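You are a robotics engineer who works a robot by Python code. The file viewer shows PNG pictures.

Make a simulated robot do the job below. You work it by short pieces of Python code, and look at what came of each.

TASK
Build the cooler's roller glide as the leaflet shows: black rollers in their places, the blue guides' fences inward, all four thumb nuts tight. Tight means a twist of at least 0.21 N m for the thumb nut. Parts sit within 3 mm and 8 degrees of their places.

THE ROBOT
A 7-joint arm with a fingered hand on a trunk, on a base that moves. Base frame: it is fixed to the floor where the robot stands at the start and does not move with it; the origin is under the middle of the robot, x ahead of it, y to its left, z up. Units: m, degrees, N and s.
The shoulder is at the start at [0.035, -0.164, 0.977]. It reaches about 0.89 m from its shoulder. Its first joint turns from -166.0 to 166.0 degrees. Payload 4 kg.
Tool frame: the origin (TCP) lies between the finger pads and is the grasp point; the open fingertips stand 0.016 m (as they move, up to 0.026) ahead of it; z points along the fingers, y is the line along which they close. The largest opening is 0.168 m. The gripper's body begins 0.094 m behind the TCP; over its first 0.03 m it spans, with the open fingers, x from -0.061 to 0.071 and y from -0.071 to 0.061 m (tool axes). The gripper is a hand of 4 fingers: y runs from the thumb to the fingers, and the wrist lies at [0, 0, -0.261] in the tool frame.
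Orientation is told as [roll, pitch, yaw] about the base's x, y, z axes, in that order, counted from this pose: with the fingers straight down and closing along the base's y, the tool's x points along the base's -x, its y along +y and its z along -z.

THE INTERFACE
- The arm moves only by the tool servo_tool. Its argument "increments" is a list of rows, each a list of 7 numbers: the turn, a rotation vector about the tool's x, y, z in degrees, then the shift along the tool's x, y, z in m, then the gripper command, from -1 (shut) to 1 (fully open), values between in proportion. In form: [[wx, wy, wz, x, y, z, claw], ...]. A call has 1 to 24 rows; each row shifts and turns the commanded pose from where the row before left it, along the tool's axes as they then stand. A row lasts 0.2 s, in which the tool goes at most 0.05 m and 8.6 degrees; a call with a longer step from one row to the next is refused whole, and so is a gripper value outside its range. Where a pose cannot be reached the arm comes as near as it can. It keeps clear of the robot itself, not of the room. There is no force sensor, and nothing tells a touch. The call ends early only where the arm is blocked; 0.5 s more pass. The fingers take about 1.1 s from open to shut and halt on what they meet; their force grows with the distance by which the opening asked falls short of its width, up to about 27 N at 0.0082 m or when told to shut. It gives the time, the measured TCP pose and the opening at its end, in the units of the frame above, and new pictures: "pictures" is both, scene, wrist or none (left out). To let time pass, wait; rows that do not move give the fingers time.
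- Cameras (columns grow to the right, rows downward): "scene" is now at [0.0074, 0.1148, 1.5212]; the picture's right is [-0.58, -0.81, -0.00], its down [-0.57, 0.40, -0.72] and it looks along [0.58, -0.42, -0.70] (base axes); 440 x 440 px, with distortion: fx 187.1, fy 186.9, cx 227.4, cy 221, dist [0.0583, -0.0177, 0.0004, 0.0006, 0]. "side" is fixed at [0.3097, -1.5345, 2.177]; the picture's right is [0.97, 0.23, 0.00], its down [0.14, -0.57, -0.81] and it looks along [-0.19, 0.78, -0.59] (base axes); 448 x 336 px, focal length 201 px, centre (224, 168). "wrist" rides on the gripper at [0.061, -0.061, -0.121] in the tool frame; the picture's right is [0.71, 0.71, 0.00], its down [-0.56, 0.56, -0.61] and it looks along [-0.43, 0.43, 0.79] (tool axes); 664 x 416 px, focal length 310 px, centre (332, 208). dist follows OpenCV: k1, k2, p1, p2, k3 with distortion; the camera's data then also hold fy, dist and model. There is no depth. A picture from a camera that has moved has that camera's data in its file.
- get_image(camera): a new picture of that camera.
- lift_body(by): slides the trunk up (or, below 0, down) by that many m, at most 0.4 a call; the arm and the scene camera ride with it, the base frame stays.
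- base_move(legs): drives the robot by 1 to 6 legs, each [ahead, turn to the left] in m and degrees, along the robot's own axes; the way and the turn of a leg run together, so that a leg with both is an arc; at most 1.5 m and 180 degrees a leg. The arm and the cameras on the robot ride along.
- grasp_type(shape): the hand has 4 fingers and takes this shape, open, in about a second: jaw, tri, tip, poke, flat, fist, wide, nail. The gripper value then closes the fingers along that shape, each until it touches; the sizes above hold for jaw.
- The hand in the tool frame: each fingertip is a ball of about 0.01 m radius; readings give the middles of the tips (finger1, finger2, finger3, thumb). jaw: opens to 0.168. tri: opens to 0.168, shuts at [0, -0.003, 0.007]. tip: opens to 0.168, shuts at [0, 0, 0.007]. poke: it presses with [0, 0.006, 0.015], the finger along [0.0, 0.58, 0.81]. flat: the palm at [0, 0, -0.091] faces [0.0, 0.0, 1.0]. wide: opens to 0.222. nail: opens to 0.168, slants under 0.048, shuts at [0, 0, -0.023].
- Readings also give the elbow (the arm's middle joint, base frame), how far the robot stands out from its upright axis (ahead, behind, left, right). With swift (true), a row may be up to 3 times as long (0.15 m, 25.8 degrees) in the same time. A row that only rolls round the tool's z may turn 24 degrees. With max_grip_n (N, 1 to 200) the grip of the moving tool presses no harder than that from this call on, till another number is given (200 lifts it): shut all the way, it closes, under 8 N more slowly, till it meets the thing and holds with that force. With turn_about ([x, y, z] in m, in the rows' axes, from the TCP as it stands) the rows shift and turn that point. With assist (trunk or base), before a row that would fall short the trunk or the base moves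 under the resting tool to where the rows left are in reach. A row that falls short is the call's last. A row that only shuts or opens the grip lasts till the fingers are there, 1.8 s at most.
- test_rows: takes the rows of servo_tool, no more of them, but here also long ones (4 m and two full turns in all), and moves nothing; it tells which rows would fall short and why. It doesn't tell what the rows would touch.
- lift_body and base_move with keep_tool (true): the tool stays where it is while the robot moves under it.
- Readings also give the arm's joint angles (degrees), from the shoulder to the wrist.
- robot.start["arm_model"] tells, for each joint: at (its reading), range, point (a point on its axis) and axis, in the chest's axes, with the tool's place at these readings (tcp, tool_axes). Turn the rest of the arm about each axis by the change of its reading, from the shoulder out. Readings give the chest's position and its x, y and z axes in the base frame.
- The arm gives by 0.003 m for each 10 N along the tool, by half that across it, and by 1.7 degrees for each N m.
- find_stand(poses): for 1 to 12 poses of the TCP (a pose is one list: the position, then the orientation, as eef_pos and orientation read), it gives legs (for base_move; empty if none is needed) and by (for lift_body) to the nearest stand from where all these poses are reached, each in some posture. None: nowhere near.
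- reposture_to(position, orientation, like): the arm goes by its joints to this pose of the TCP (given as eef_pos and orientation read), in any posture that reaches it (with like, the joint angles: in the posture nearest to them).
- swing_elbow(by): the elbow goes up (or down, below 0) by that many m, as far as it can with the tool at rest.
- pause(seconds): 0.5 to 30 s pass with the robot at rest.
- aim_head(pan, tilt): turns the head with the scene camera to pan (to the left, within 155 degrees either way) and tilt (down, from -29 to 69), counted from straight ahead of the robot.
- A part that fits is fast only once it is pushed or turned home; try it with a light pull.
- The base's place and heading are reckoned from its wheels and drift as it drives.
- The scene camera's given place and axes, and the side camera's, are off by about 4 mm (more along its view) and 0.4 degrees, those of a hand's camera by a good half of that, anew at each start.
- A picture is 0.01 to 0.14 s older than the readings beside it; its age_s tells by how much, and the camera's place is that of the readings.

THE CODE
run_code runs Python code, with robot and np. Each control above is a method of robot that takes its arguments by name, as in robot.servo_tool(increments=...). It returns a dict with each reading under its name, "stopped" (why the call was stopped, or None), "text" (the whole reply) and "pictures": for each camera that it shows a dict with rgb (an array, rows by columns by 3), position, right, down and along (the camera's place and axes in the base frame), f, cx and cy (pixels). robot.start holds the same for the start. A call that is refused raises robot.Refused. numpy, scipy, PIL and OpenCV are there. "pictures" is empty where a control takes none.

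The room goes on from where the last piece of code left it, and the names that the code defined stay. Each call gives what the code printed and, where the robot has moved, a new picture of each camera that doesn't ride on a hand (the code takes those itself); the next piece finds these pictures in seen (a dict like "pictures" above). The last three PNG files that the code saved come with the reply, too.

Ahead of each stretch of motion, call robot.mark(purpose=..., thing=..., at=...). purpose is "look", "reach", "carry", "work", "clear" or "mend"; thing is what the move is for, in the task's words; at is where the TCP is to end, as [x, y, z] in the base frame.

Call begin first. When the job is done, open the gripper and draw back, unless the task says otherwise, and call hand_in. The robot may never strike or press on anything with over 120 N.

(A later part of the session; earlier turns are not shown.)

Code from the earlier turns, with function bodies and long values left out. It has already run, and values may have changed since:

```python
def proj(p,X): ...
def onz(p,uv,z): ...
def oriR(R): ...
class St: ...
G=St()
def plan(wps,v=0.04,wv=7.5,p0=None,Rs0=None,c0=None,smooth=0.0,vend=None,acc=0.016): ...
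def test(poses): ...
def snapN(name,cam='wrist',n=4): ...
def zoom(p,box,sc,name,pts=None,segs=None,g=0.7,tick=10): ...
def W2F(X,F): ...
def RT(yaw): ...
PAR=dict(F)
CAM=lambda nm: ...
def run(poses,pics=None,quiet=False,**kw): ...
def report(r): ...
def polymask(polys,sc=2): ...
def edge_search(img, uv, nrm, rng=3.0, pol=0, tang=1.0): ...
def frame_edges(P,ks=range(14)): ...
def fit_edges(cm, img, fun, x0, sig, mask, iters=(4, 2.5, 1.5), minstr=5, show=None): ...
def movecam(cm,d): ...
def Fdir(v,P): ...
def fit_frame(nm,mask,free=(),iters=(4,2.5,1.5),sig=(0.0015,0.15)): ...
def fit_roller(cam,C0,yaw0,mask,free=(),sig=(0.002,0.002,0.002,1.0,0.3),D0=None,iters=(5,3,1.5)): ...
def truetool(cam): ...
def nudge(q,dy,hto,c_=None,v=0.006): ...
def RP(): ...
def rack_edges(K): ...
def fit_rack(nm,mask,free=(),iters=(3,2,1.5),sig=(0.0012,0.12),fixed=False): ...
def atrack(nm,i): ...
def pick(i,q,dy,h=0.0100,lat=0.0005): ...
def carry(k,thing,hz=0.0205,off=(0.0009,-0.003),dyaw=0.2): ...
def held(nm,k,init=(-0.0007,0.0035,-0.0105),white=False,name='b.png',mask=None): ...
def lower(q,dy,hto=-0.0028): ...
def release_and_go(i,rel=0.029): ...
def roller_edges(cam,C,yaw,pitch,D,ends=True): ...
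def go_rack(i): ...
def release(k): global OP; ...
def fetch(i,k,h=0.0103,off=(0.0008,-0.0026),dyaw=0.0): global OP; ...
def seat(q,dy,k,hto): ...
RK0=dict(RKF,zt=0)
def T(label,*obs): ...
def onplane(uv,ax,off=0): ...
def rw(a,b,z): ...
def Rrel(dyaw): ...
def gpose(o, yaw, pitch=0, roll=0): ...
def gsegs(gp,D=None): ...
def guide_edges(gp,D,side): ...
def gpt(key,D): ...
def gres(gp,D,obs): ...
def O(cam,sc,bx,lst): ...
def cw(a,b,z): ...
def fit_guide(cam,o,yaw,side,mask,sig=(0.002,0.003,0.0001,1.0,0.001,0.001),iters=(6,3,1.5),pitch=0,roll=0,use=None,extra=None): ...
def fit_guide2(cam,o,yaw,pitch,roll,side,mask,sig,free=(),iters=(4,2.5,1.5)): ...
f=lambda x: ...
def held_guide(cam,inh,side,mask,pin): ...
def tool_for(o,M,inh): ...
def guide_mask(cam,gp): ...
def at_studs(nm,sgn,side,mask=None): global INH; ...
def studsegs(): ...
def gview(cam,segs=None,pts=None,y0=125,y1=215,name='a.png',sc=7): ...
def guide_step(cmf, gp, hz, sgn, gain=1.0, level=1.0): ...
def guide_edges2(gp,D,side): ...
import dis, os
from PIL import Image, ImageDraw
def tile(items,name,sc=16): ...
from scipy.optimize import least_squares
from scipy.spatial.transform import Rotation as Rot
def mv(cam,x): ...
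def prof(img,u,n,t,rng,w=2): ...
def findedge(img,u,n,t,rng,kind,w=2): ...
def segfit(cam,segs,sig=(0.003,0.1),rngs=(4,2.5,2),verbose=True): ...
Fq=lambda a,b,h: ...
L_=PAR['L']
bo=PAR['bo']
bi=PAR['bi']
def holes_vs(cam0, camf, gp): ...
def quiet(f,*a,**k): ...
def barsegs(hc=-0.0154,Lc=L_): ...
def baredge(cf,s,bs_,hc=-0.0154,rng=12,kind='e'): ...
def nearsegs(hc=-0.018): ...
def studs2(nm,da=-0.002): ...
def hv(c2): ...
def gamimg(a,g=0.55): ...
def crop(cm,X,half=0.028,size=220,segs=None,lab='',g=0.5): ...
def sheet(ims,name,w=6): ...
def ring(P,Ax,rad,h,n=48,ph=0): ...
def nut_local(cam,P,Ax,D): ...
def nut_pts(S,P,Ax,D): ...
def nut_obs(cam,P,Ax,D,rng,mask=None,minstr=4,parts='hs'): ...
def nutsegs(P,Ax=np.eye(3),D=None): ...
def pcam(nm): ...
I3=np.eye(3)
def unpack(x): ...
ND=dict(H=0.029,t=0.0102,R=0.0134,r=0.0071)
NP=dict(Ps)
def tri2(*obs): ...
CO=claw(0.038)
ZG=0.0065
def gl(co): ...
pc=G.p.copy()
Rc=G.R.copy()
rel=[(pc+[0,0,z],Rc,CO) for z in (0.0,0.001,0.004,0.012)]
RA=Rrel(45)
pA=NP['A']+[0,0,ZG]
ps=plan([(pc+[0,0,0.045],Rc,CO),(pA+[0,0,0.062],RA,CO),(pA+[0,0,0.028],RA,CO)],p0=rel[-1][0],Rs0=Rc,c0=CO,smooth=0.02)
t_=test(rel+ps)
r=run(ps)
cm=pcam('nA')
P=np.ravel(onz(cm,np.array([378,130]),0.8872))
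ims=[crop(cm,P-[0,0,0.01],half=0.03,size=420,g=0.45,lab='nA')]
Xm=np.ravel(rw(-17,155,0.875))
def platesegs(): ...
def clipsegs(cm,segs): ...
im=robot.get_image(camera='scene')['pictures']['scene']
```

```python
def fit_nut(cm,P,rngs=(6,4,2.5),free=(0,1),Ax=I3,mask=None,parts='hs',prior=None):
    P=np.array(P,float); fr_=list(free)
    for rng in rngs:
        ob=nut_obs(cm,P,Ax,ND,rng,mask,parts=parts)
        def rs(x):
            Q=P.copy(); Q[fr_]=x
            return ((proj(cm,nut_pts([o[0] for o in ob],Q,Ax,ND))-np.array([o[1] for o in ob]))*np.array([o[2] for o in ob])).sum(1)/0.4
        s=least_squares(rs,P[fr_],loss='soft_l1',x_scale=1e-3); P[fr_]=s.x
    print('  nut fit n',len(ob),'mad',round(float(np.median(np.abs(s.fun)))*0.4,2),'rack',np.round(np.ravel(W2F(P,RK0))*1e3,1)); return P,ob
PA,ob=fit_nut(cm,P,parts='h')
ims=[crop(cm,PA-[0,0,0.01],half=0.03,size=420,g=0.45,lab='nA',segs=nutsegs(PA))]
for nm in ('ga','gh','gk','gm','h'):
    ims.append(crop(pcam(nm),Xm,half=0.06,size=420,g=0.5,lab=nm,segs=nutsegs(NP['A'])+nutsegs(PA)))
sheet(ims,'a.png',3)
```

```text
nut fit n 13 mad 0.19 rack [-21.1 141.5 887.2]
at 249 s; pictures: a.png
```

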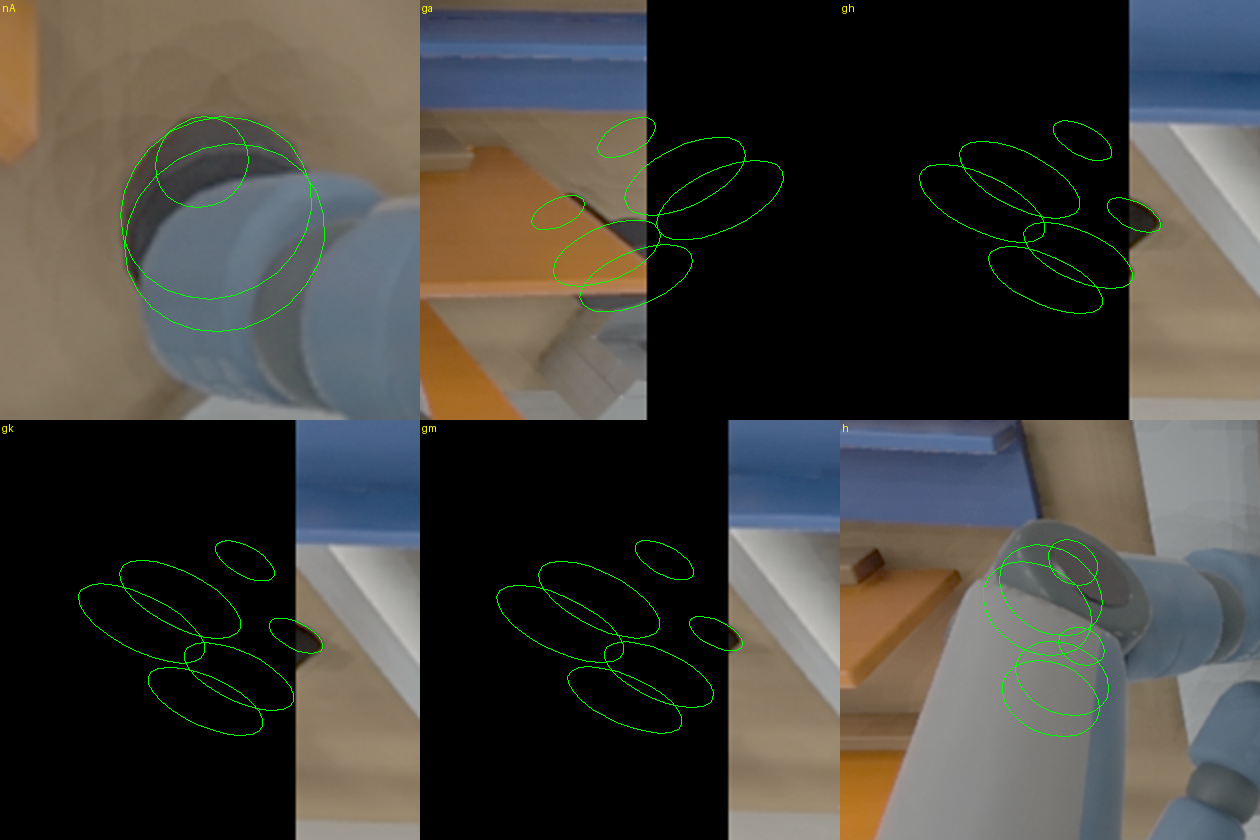

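```python
RA=Rrel(90); pA=PA+[0,0,ZG]
robot.mark(purpose='reach',thing='thumb nut',at=[float(v) for v in pA])
r=run(plan([(pA+[0,0,0.026],RA,CO)],wv=8))
snapN('nA',n=3); cm=pcam('nA')
PA,ob=fit_nut(cm,PA); PA3,_=fit_nut(cm,PA,free=(0,1,2))
zoom(cm,(0,0,664,416),2,'a.png',segs=clipsegs(cm,nutsegs(PA)+barsegs(-0.018)+studsegs()+platesegs()),g=0.6,tick=50)
def intool(cm,X):
    p,R=truetool(cm); return R.T@(X-p)
print(np.round(intool(cm,PA)*1e3,1),r['fingertips'])
```

```text
t 250.9 pos [0.5973, -0.3166, 0.9199] open 0.0373 err mm [0.3 0.  0.2] fk [ 1.1  0.8 -0.2] deg [-0.02 -0.19 -0.24] J [50.4, -80.5, 25.0, 91.8, 0.0, 63.0, -123.1] ch [0.12, -0.0822, 1.0549]  
  nut fit n 25 mad 0.26 rack [-20.9 141.9 887.2]
  nut fit n 25 mad 0.42 rack [-21.3 141.8 886.4]
[ 0.8 -0.4 32.3] [[0.0293, -0.0005, 0.0072], [0.0005, 0.0287, 0.0071], [-0.0273, -0.0004, 0.0074], [0.0003, -0.0277, 0.0075]]
at 251 s; pictures: scene, side, a.png
```

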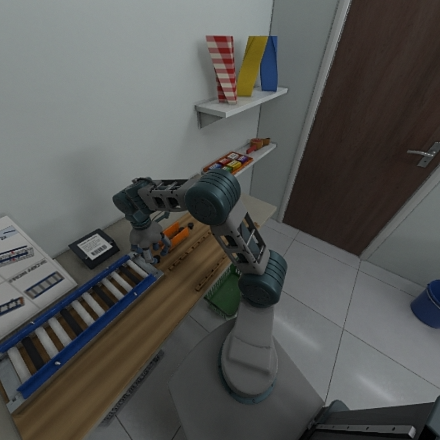

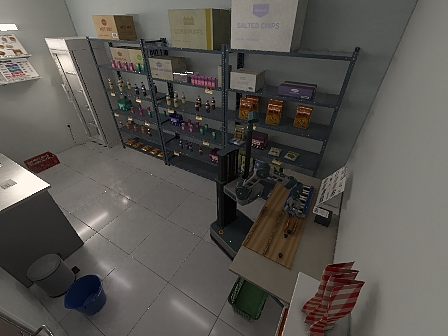

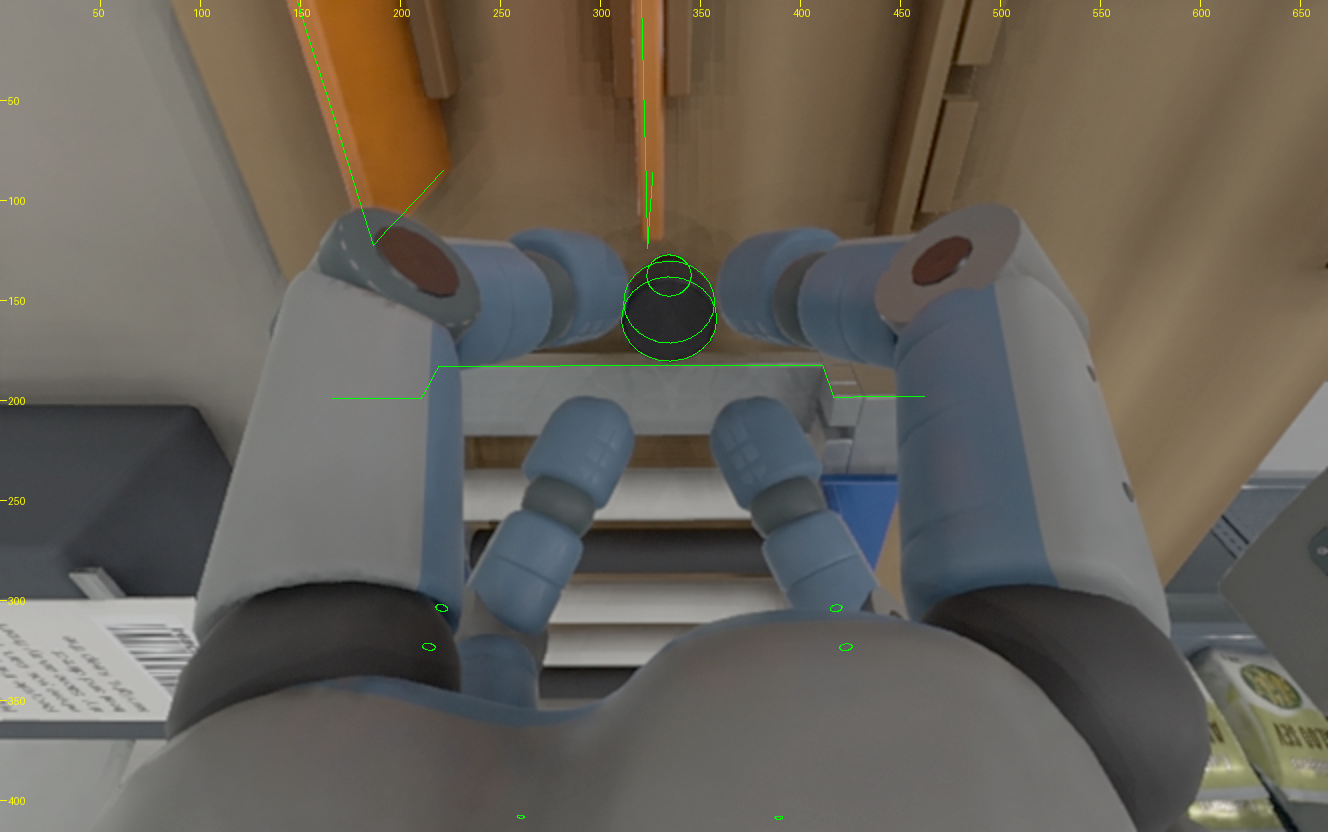

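```python
e=intool(cm,PA)-np.array([0.0007,0.0003,ZG]); pg=G.p+G.R@e
r=run(plan([(pg,RA,CO)],v=0.012,acc=0.006))
snapN('nA1',n=3); cm=pcam('nA1')
PA,ob=fit_nut(cm,PA); print(np.round(intool(cm,PA)*1e3,1))
zoom(cm,(250,100,420,260),6,'a.png',segs=nutsegs(PA),g=0.5)
```

```text
t 252.0 pos [0.598, -0.3173, 0.8934] open 0.0373 err mm [ 0.7  0.  -0.5] fk [1.9 0.4 0.6] deg [-0.02 -0.18 -0.44] J [50.6, -80.6, 27.4, 93.4, 0.0, 59.0, -123.0] ch [0.1201, -0.0823, 1.0549]  
  nut fit n 28 mad 0.19 rack [-20.2 141.9 887.2]
[1.7 0.  6.9]
at 252 s; pictures: scene, side, a.png
```

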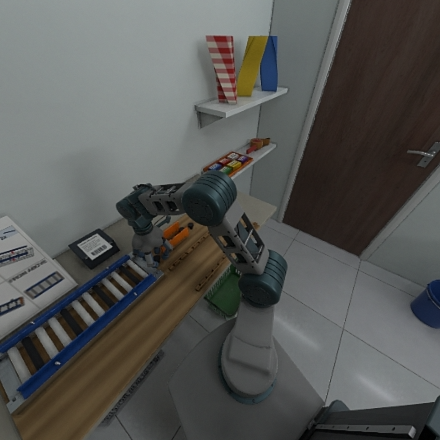

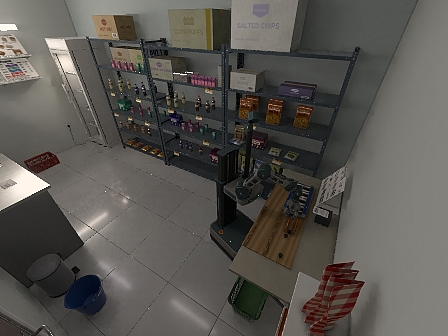

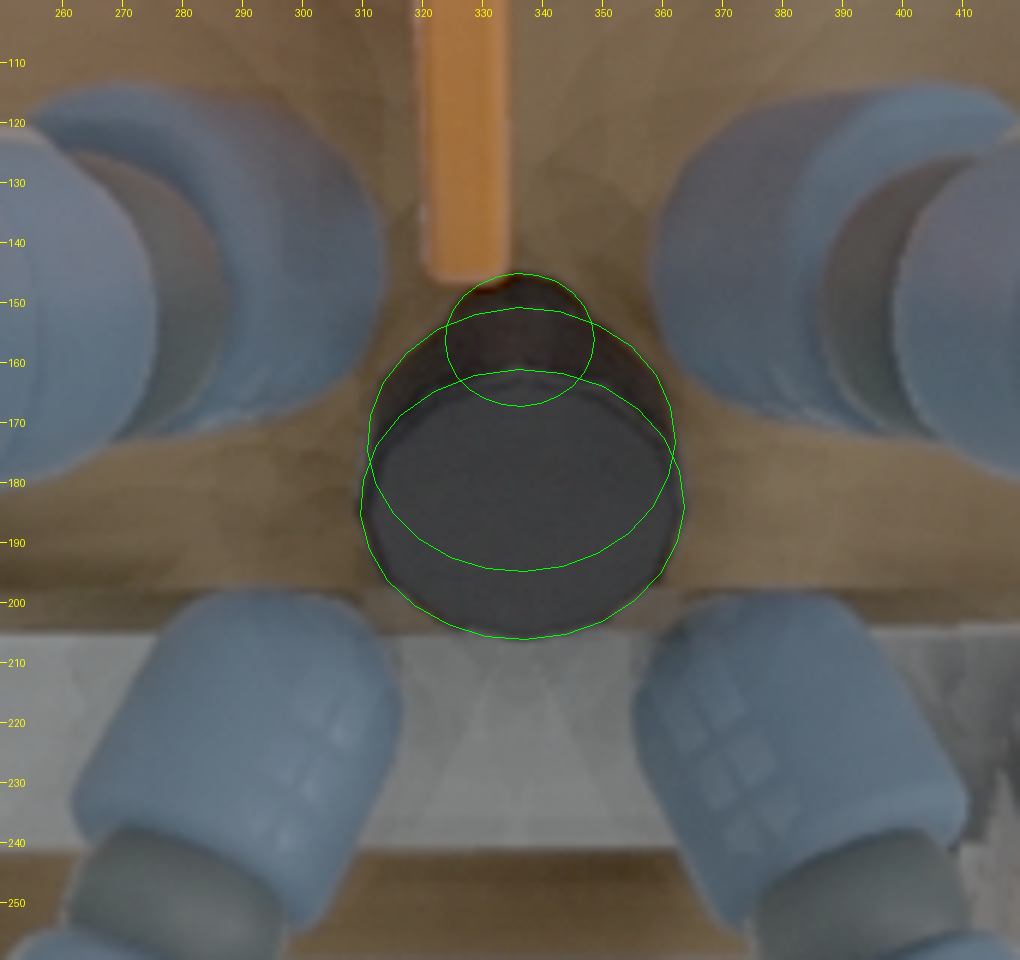

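```python
ZG=0.0045
e=intool(cm,PA)-np.array([0.0010,0.0005,ZG]); pg=G.p+G.R@e
r=run([(pg,RA,CO),(pg,RA,CO),(pg,RA,-1)],max_grip_n=7)
snapN('nA2',n=3); cm=pcam('nA2')
P_,ob=fit_nut(cm,PA); print(np.round(intool(cm,P_)*1e3,1),r['fingertips'])
zoom(cm,(250,100,420,260),6,'a.png',g=0.45)
```

```text
t 253.5 pos [0.597, -0.3172, 0.8929] open 0.0208 err mm [0.1 0.9 1.4] fk [ 0.9  0.7 -0.5] deg [-0.    0.01 -0.34] J [50.7, -80.6, 27.7, 93.7, 0.0, 58.6, -123.2] ch [0.12, -0.0822, 1.0549]  
  nut fit n 19 mad 0.29 rack [-20.9 140.7 887.2]
[0.8 1.1 4.4] [[0.0196, 0.0002, 0.006], [-0.0002, 0.0211, 0.0078], [-0.0209, -0.0001, 0.0072], [0.0002, -0.0191, 0.0072]]
at 254 s; pictures: scene, side, a.png
```

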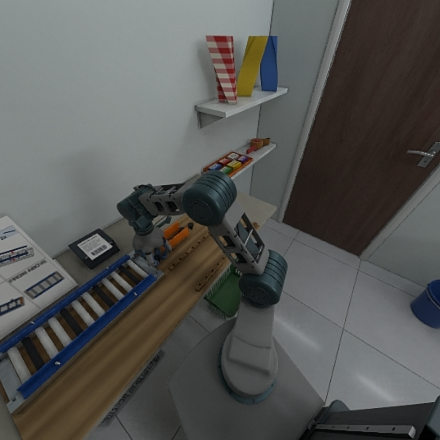

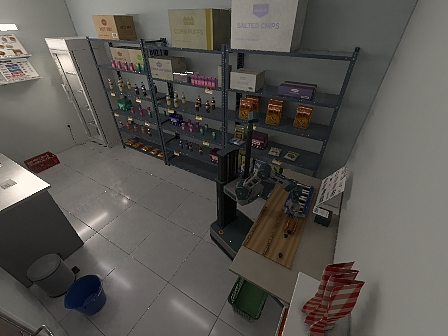

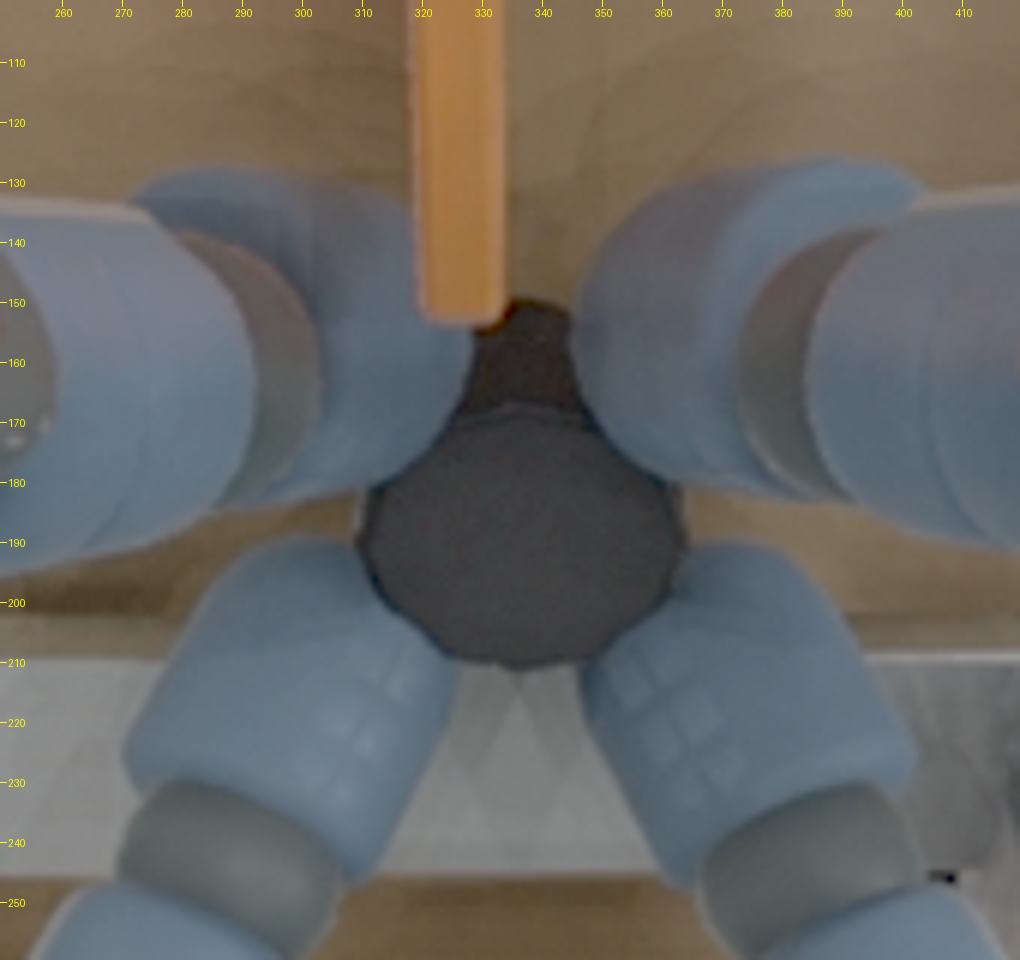

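```python
ZT=PAR['zt']; ZS=ZT+PAR['sh']; HN=ND['H']
def stud(sa,sb): return Fq(sa*PAR['sa'],sb*PAR['sb'],PAR['sh'])
S1=stud(1,1); Rs=RT(80); pS=S1+[0,0,HN+ZG+0.016]
pc=G.p.copy()
ps=plan([(pc+[0,0,0.012],RA,-1),(np.r_[pc[:2],pS[2]+0.006],RA,-1),(pS+[0,0,0.004],Rs,-1),(pS,Rs,-1)],smooth=0.02,acc=0.012,v=0.035)
for p,R,c_ in ps: print(np.round(np.ravel(W2F(p,PAR))*1e3),np.round(oriR(R),1),round(c_,2))
t_=test(ps); assert 'every row' in t_['text']
robot.mark(purpose='carry',thing='thumb nut',at=[float(v) for v in pS-[0,0,0.018]])
r=run(ps)
snapN('s1',n=4); cm=pcam('s1'); print(r['fingertips'],r["joints allow a turn about the tool's z of"])
zoom(cm,(0,0,664,416),2,'a.png',segs=clipsegs(cm,barsegs(-0.018)+studsegs()),g=0.6,tick=50)
zoom(cm,(270,100,400,230),7,'b.png',segs=clipsegs(cm,studsegs()),g=0.45)
```

```text
[252. -13.  18.] [ 0.   0.  28.6] -1.0
[252. -13.  42.] [ 0.   0.  28.6] -1.0
[251. -13.  73.] [ 0.  0. 29.] -1.0
[231.   1.  73.] [ 0.   0.  36.4] -1.0
[210.  15.  73.] [ 0.   0.  43.9] -1.0
[190.  29.  73.] [ 0.   0.  51.3] -1.0
[170.  43.  72.] [ 0.   0.  58.7] -1.0
[150.  57.  72.] [ 0.   0.  66.1] -1.0
[131.  70.  72.] [ 0.   0.  73.3] -1.0
[117.  80.  72.] [ 0.   0.  78.4] -1.0
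[112.  83.  67.] [ 0.  0. 80.] -1.0
every row is in reach
fingertips at the last pose, as now bent (base frame): [[0.726, -0.232, 0.947], [0.709, -0.208, 0.946], [0.733, -0.191, 0.946], [0.748, -0.215, 0.946]]
t 256.2 pos [0.7296, -0.2115, 0.9526] open 0.0206 err mm [ 1.2  0.2 -0.1] fk [ 2.5 -0.9  0.9] deg [ 0.02 -0.1  -0.4 ] J [26.3, -67.0, 39.5, 62.4, -0.1, 78.0, -163.6] ch [0.1211, -0.083, 1.0587]  
[[0.0196, 0.0002, 0.006], [-0.0002, 0.0211, 0.0078], [-0.0209, -0.0001, 0.0072], [0.0002, -0.0191, 0.0072]] [340.0, -80.0]
at 256 s; pictures: scene, side, a.png, b.png
```

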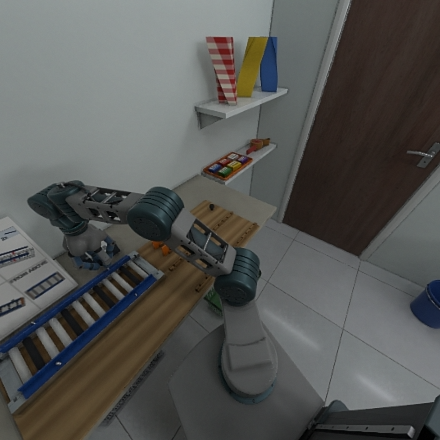

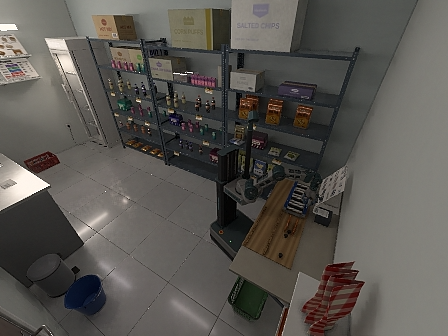

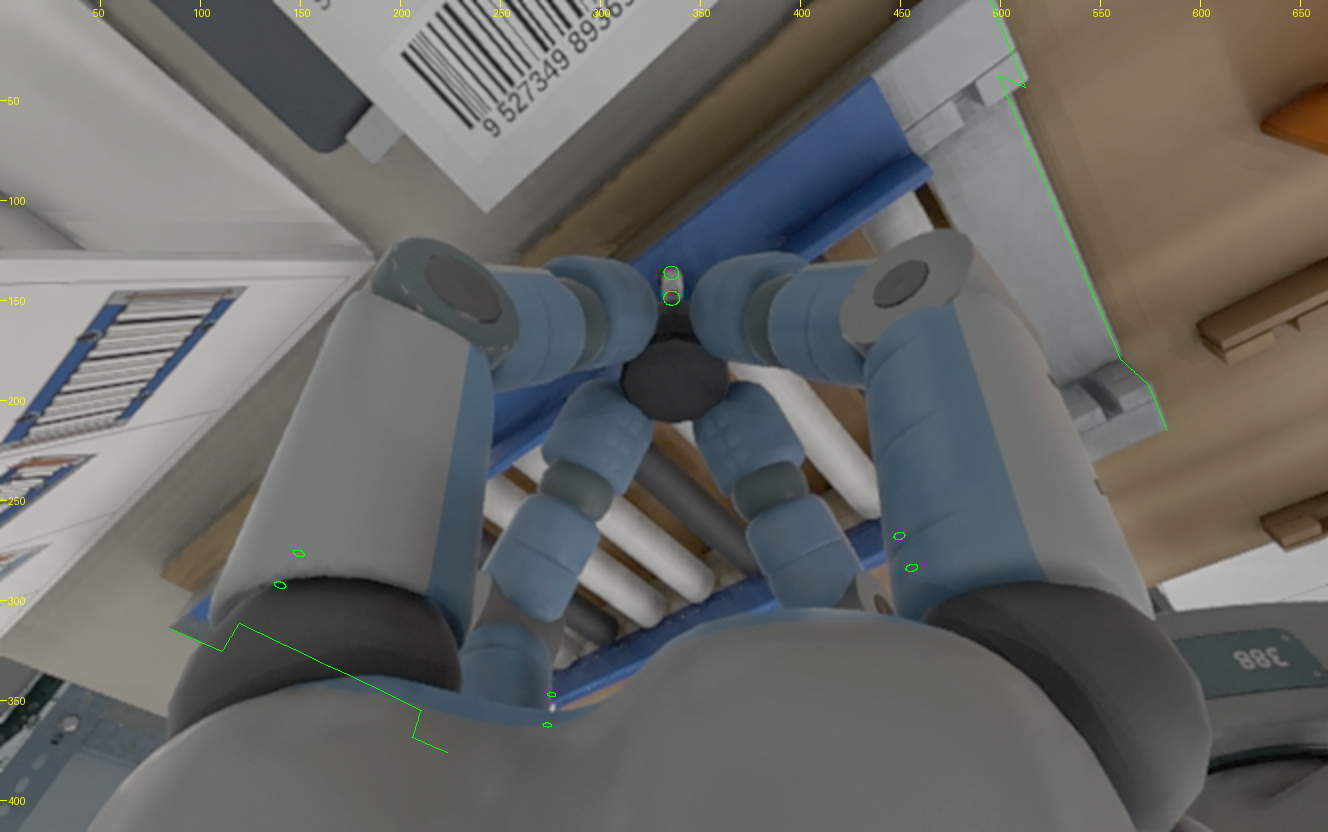

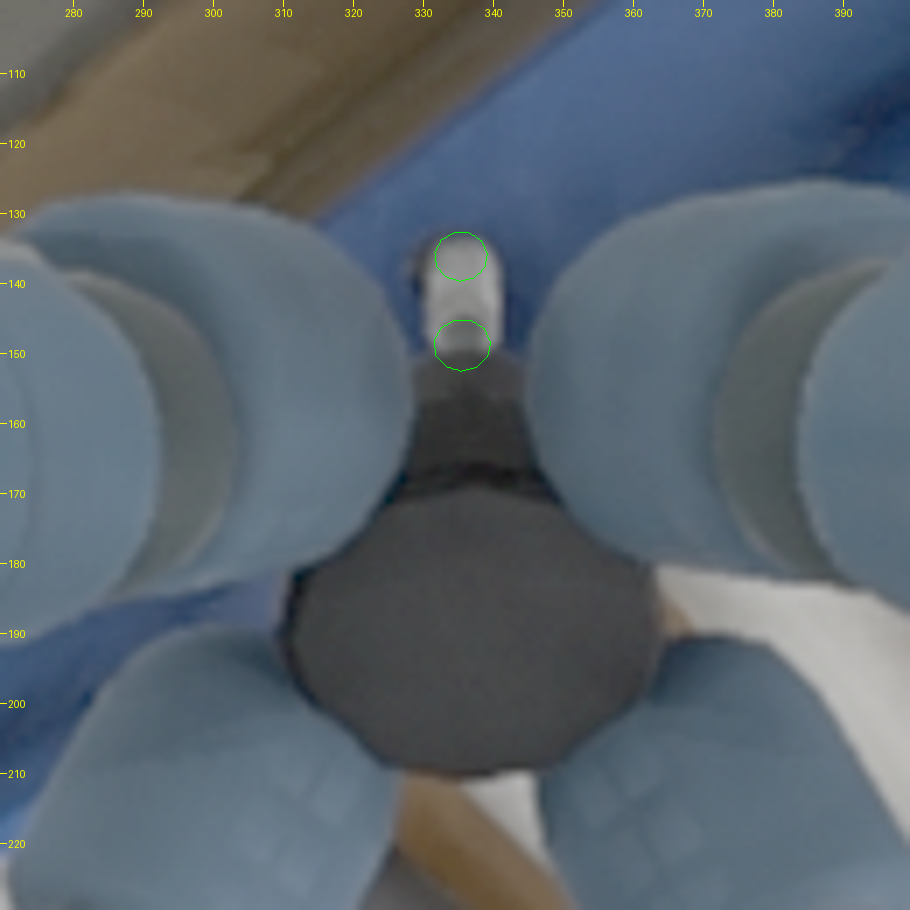

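```python
def handmask(cm):
    # hand = everything that does not change between two views with the same finger pose; here drawn by polygons
    m=Image.new('L',(664,416),0); d=ImageDraw.Draw(m)
    d.polygon([(78,416),(82,340),(102,305),(180,140),(192,120),(208,113),(235,128),(275,124),(320,126),(334,150),(345,135),(365,122),(430,126),(450,110),(480,112),(492,140),(535,190),(580,300),(610,350),(608,416)],fill=1)
    return np.array(m,bool)
HN_=handmask(cm)
def allsegs(cm,mask):
    S=[]
    for s in(-1,1):
        S+=[(Fq(s*L_,b,-0.018),Fq(s*L_,b+0.008,-0.018),1,'e',1) for b in np.arange(-0.056,0.05,0.012)]
        for t in(-1,1):
            S+=[(Fq(s*L_,t*b,0),Fq(s*L_,t*(b+0.004),0),1,'e',1) for b in (0.066,0.077,0.082,0.086)]
            S+=[(Fq(s*a,t*bo,0),Fq(s*(a+0.004),t*bo,0),1,'e',1) for a in (0.194,0.201,0.208,0.214)]
            S+=[(Fq(s*a,t*bi,0),Fq(s*(a+0.004),t*bi,0),1,'e',0.7) for a in (0.197,0.215)]
    out=[]
    for sg in S:
        X=(sg[0]+sg[1])/2
        if (X-cm['position'])@cm['along']<0.05: continue
        u=np.ravel(proj(cm,X[None]))
        if 6<u[0]<657 and 6<u[1]<409 and not mask[int(u[1]),int(u[0])]: out.append(sg)
    return out
def framefit(cm,mask,sig=(0.001,0.1)):
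    c2,Xs,U=segfit(cm,allsegs(cm,mask),sig=sig,rngs=(3.5,2.5,2),verbose=False)
    print('  frame fit n',len(Xs),'cam shift',np.round((np.ravel(W2F(c2['position'],PAR))-np.ravel(W2F(cm['position'],PAR)))*1e3,2),'rms px',np.round(np.median(np.linalg.norm(proj(c2,Xs)-U,axis=1)),2)); return c2,Xs
def rowedges(cm,y0,y1,x0,x1):
    g=np.asarray(cm['rgb'],float)[y0:y1,x0:x1].mean(0); return g
c2,Xs=framefit(cm,HN_)
g=np.asarray(cm['rgb'],float)
print('row',np.round(g[141:147,326:347,0].mean(0)).astype(int).tolist())
print('col',np.round(g[128:174,334:339,0].mean(1)).astype(int).tolist())
print('col',np.round(g[204:216,332:341].mean(1).mean(1)).astype(int).tolist())
print('row',np.round(g[186:192,305:316].mean(0).mean(1)).astype(int).tolist(),np.round(g[186:192,358:369].mean(0).mean(1)).astype(int).tolist())
tp,tR=truetool(c2); Pn=tp+tR@np.array([0.0008,0.0011,0.0044])
print('stud top px',proj(c2,S1[None]),'at flange',proj(c2,(S1-[0,0,0.0138])[None]),'stud in tool',intool(c2,S1)*1e3)
zoom(c2,(300,120,375,220),10,'b.png',segs=nutsegs(Pn)+[np.r_[q,q[:1]] for q in (ring(S1,I3,0.00275,0,16),ring(S1,I3,0.00275,-0.0138,16))],g=0.45)
zoom(c2,(420,0,600,240),4,'a.png',pts=Xs,g=0.6)
```

```text
frame fit n 31 cam shift [-1.32 -0.97 -0.09] rms px 0.16
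row [15, 11, 9, 7, 20, 51, 67, 64, 60, 56, 54, 56, 62, 75, 77, 38, 5, 5, 5, 6, 10]
col [17, 16, 16, 16, 15, 18, 39, 58, 70, 72, 74, 77, 76, 71, 68, 66, 62, 45, 34, 35, 37, 34, 19, 13, 13, 12, 11, 9, 8, 7, 7, 7, 6, 6, 7, 7, 7, 6, 3, 3, 3, 6, 12, 13, 13, 13]
col [14, 14, 14, 13, 13, 12, 10, 31, 59, 57, 49, 43]
row [28, 28, 29, 29, 23, 10, 4, 7, 11, 12, 12] [14, 14, 14, 14, 15, 19, 24, 33, 38, 42, 50]
stud top px [[335.7526 146.3061]] at flange [[335.5782 136.4943]] stud in tool [ 1.1671  0.5351 50.2483]
at 256 s; pictures: b.png, a.png
```

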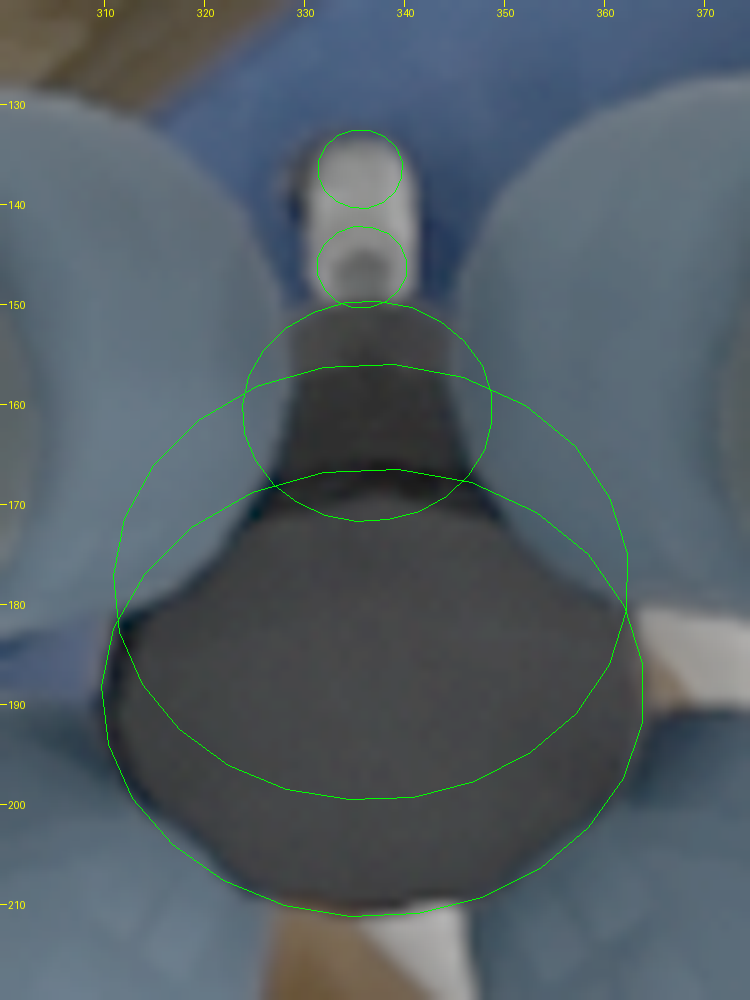

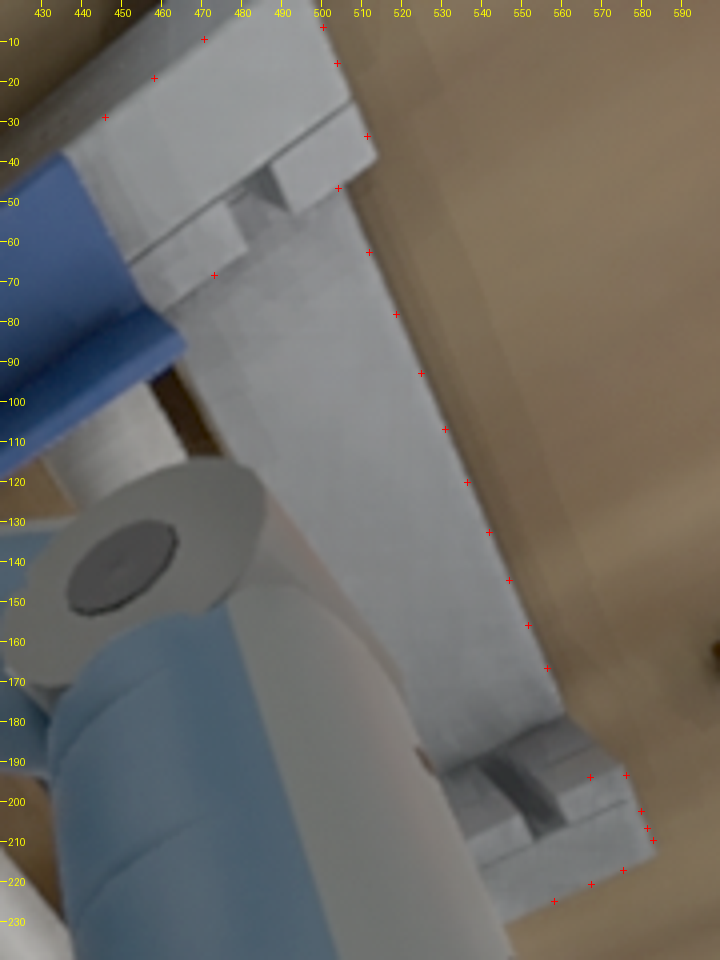

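```python
pc=G.p.copy(); Rc=G.R.copy()
r=run([(pc-[0,0,z],Rc,-1) for z in (0.004,0.009,0.013,0.0155,0.0175,0.0195)])
snapN('s2',n=4); cm=pcam('s2'); print(r['fingertips'])
c2,Xs=framefit(cm,HN_); print('stud in tool',intool(c2,S1)*1e3)
def nview(c2,S,Pt,name='b.png'):
    tp,tR=truetool(c2); Pn=tp+tR@np.array(Pt)
    zoom(c2,(295,125,380,220),6,'t.png',g=0.45); A=np.array(Image.open('t.png'))
    zoom(c2,(295,125,380,220),6,'t.png',segs=nutsegs(Pn)+[np.r_[q,q[:1]] for q in (ring(S,I3,0.003,0,16),ring(S,I3,0.003,-0.0138,16))],g=0.45); B=np.array(Image.open('t.png')); os.remove('t.png')
    Image.fromarray(np.concatenate([A,B],1)).save(name)
nview(c2,S1,[0.0008,0.0011,0.0044])
```

```text
t 257.7 pos [0.7292, -0.2128, 0.9333] open 0.0206 err mm [ 0.8 -1.1  0.1] fk [ 3.3 -1.   0.3] deg [ 0.03 -0.08 -0.5 ] J [27.1, -67.9, 40.9, 64.0, -0.1, 75.0, -163.4] ch [0.1214, -0.0831, 1.0586]  
[[0.0196, 0.0002, 0.006], [-0.0002, 0.0211, 0.0078], [-0.0209, -0.0001, 0.0072], [0.0002, -0.0191, 0.0072]]
  frame fit n 34 cam shift [-1.29 -0.93 -0.02] rms px 0.21
stud in tool [ 1.1815  1.2822 30.1951]
at 258 s; pictures: scene, side, b.png
```

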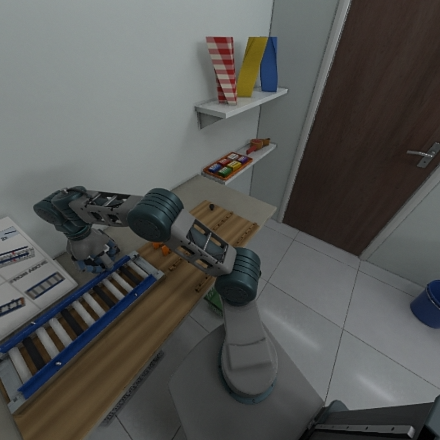

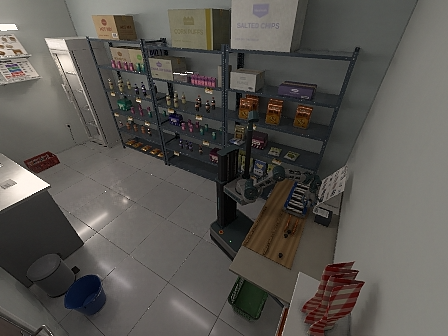

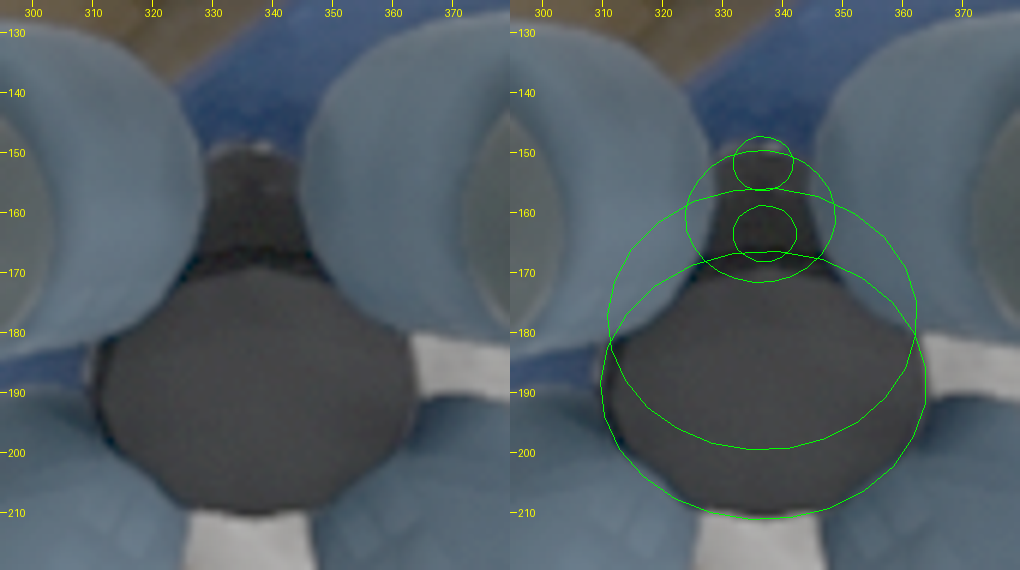

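```python
pc=G.p.copy()
r=run([(pc-[0,0,z],Rc,-1) for z in (0.0015,0.003,0.004)])
snapN('s3',n=4); cm=pcam('s3'); print(r['fingertips'])
c2,Xs=framefit(cm,HN_); print('stud in tool',intool(c2,S1)*1e3); nview(c2,S1,[0.0008,0.0011,0.0044])
```

```text
t 258.5 pos [0.7296, -0.2126, 0.9283] open 0.0206 err mm [ 1.2 -0.9 -0.9] fk [ 3.2 -1.2  0.4] deg [ 0.04 -0.09 -0.5 ] J [27.3, -68.1, 41.2, 64.3, -0.1, 74.4, -163.4] ch [0.1213, -0.0831, 1.0587]  
[[0.0196, 0.0002, 0.006], [-0.0002, 0.0211, 0.0078], [-0.0209, -0.0001, 0.0072], [0.0002, -0.0191, 0.0072]]
  frame fit n 35 cam shift [-1.4  -0.96  0.37] rms px 0.21
stud in tool [ 1.2815  1.2394 26.3637]
at 259 s; pictures: scene, side, b.png
```

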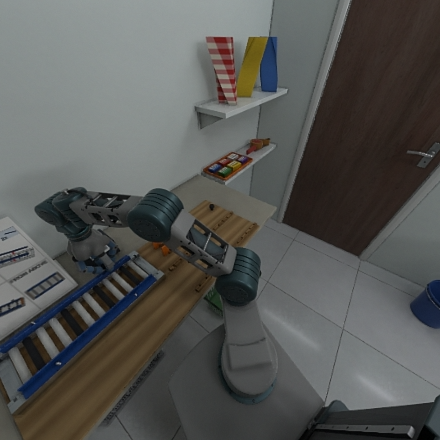

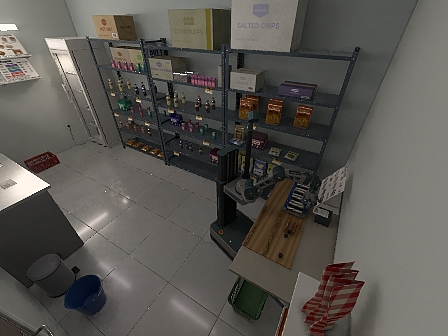

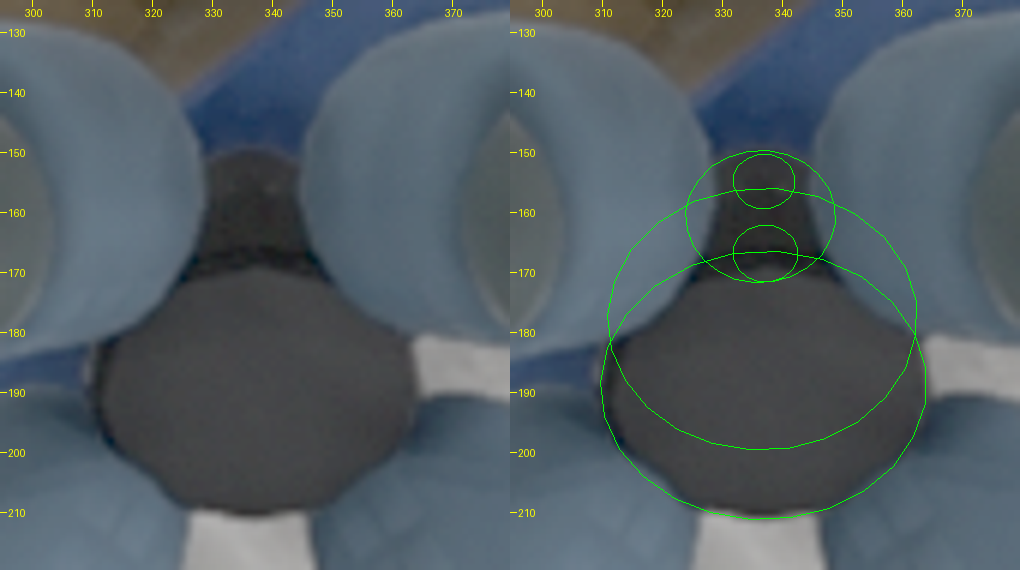

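```python
pc=G.p.copy()
r=run([(pc-[0,0,z],Rc,-1) for z in (0.0015,0.003,0.004)])
snapN('s4',n=4); cm=pcam('s4'); print(r['fingertips'])
c2,Xs=framefit(cm,HN_); print('stud in tool',intool(c2,S1)*1e3); nview(c2,S1,[0.0008,0.0011,0.0044])
```

```text
t 259.3 pos [0.7289, -0.2124, 0.9275] open 0.0206 err mm [ 0.5 -0.7  2.3] fk [ 2.8 -2.2  2.5] deg [ 0.04 -0.21 -0.6 ] J [27.5, -68.2, 41.3, 64.6, -0.1, 73.9, -163.4] ch [0.1208, -0.083, 1.0588]  
[[0.0196, 0.0002, 0.006], [-0.0002, 0.0211, 0.0078], [-0.0203, -0.001, 0.0061], [0.0002, -0.0191, 0.0072]]
  frame fit n 35 cam shift [-1.59 -0.83  0.  ] rms px 0.19
stud in tool [ 0.8969  0.9867 24.6818]
at 259 s; pictures: scene, side, b.png
```

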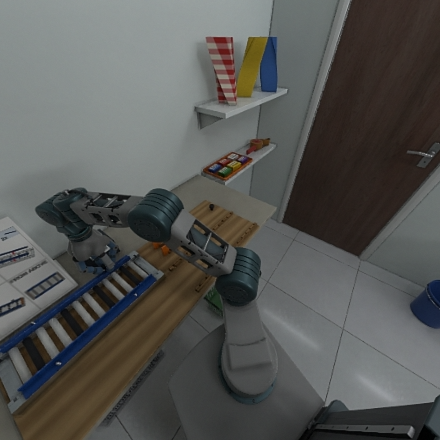

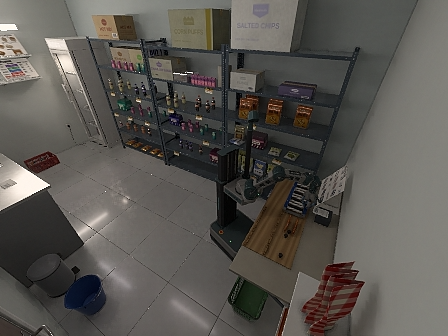

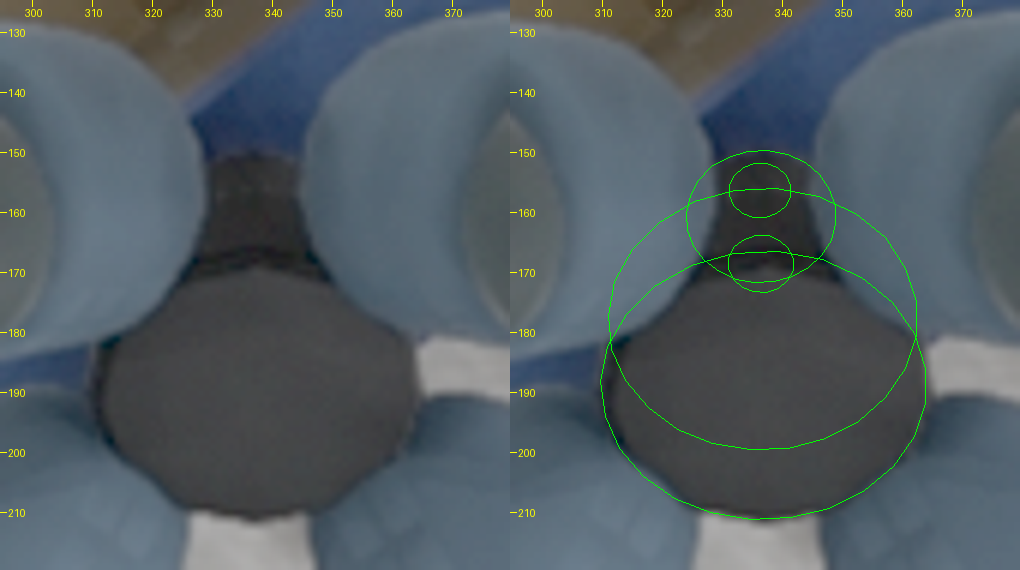

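```python
def twist(deg,dz,about,step=22,c=None,pre=(),post=(),**kw):
    """roll about the tool's z through the point `about` (tool axes), sinking dz in all"""
    n=int(np.ceil(abs(deg)/step)); c=G.c if c is None else c; ab=np.array([about[0],about[1],0.0])
    w=np.ones(n)
    if n>3:
        n+=1; w=np.ones(n); w[0]=w[-1]=0.5
    w/=w.sum(); rows=[list(x) for x in pre]+[[0,0,float(deg*k),0,0,float(dz*k),float(c)] for k in w]+[list(x) for x in post]
    r=robot.servo_tool(increments=rows,turn_about=[float(v) for v in ab],**kw)
    for row in rows:
        Q=G.p+G.R@ab+G.R@np.array(row[3:6]); G.R=G.R@Rot.from_rotvec(np.radians(row[:3])).as_matrix(); G.p=Q-G.R@ab; G.c=row[6]
    G.last=r; report(r)
    if r['stopped'] or 'out of reach' in r['text']: print(r['text']); raise RuntimeError('stopped')
    return r
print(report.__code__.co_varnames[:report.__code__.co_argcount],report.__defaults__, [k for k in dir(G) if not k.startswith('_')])
AB=(0.00085,0.00105)
robot.mark(purpose='work',thing='thumb nut',at=[float(v) for v in G.p-[0,0,0.003]])
try:
    r=twist(160,0.0005,AB)
except robot.Refused as e:
    print('refused',e); r=twist(160,0.0,AB)
snapN('s5',n=4); cm=pcam('s5'); print(r['fingertips'])
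c2,Xs=framefit(cm,HN_); print('stud in tool',intool(c2,S1)*1e3); nview(c2,S1,[0.0008,0.0011,0.0044])
zoom(c2,(0,0,664,416),2,'a.png',pts=Xs,segs=clipsegs(c2,studsegs()),g=0.6,tick=50)
```

```text
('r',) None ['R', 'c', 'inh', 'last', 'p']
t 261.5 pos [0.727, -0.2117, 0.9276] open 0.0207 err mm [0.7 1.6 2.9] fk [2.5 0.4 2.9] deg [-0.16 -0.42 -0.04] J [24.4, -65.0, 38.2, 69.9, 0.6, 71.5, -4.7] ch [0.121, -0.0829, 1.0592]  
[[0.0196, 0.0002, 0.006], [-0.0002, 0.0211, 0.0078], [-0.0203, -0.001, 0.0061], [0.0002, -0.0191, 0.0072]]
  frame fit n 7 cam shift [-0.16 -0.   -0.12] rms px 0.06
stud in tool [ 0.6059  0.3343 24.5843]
at 261 s; pictures: scene, side, b.png, a.png
```

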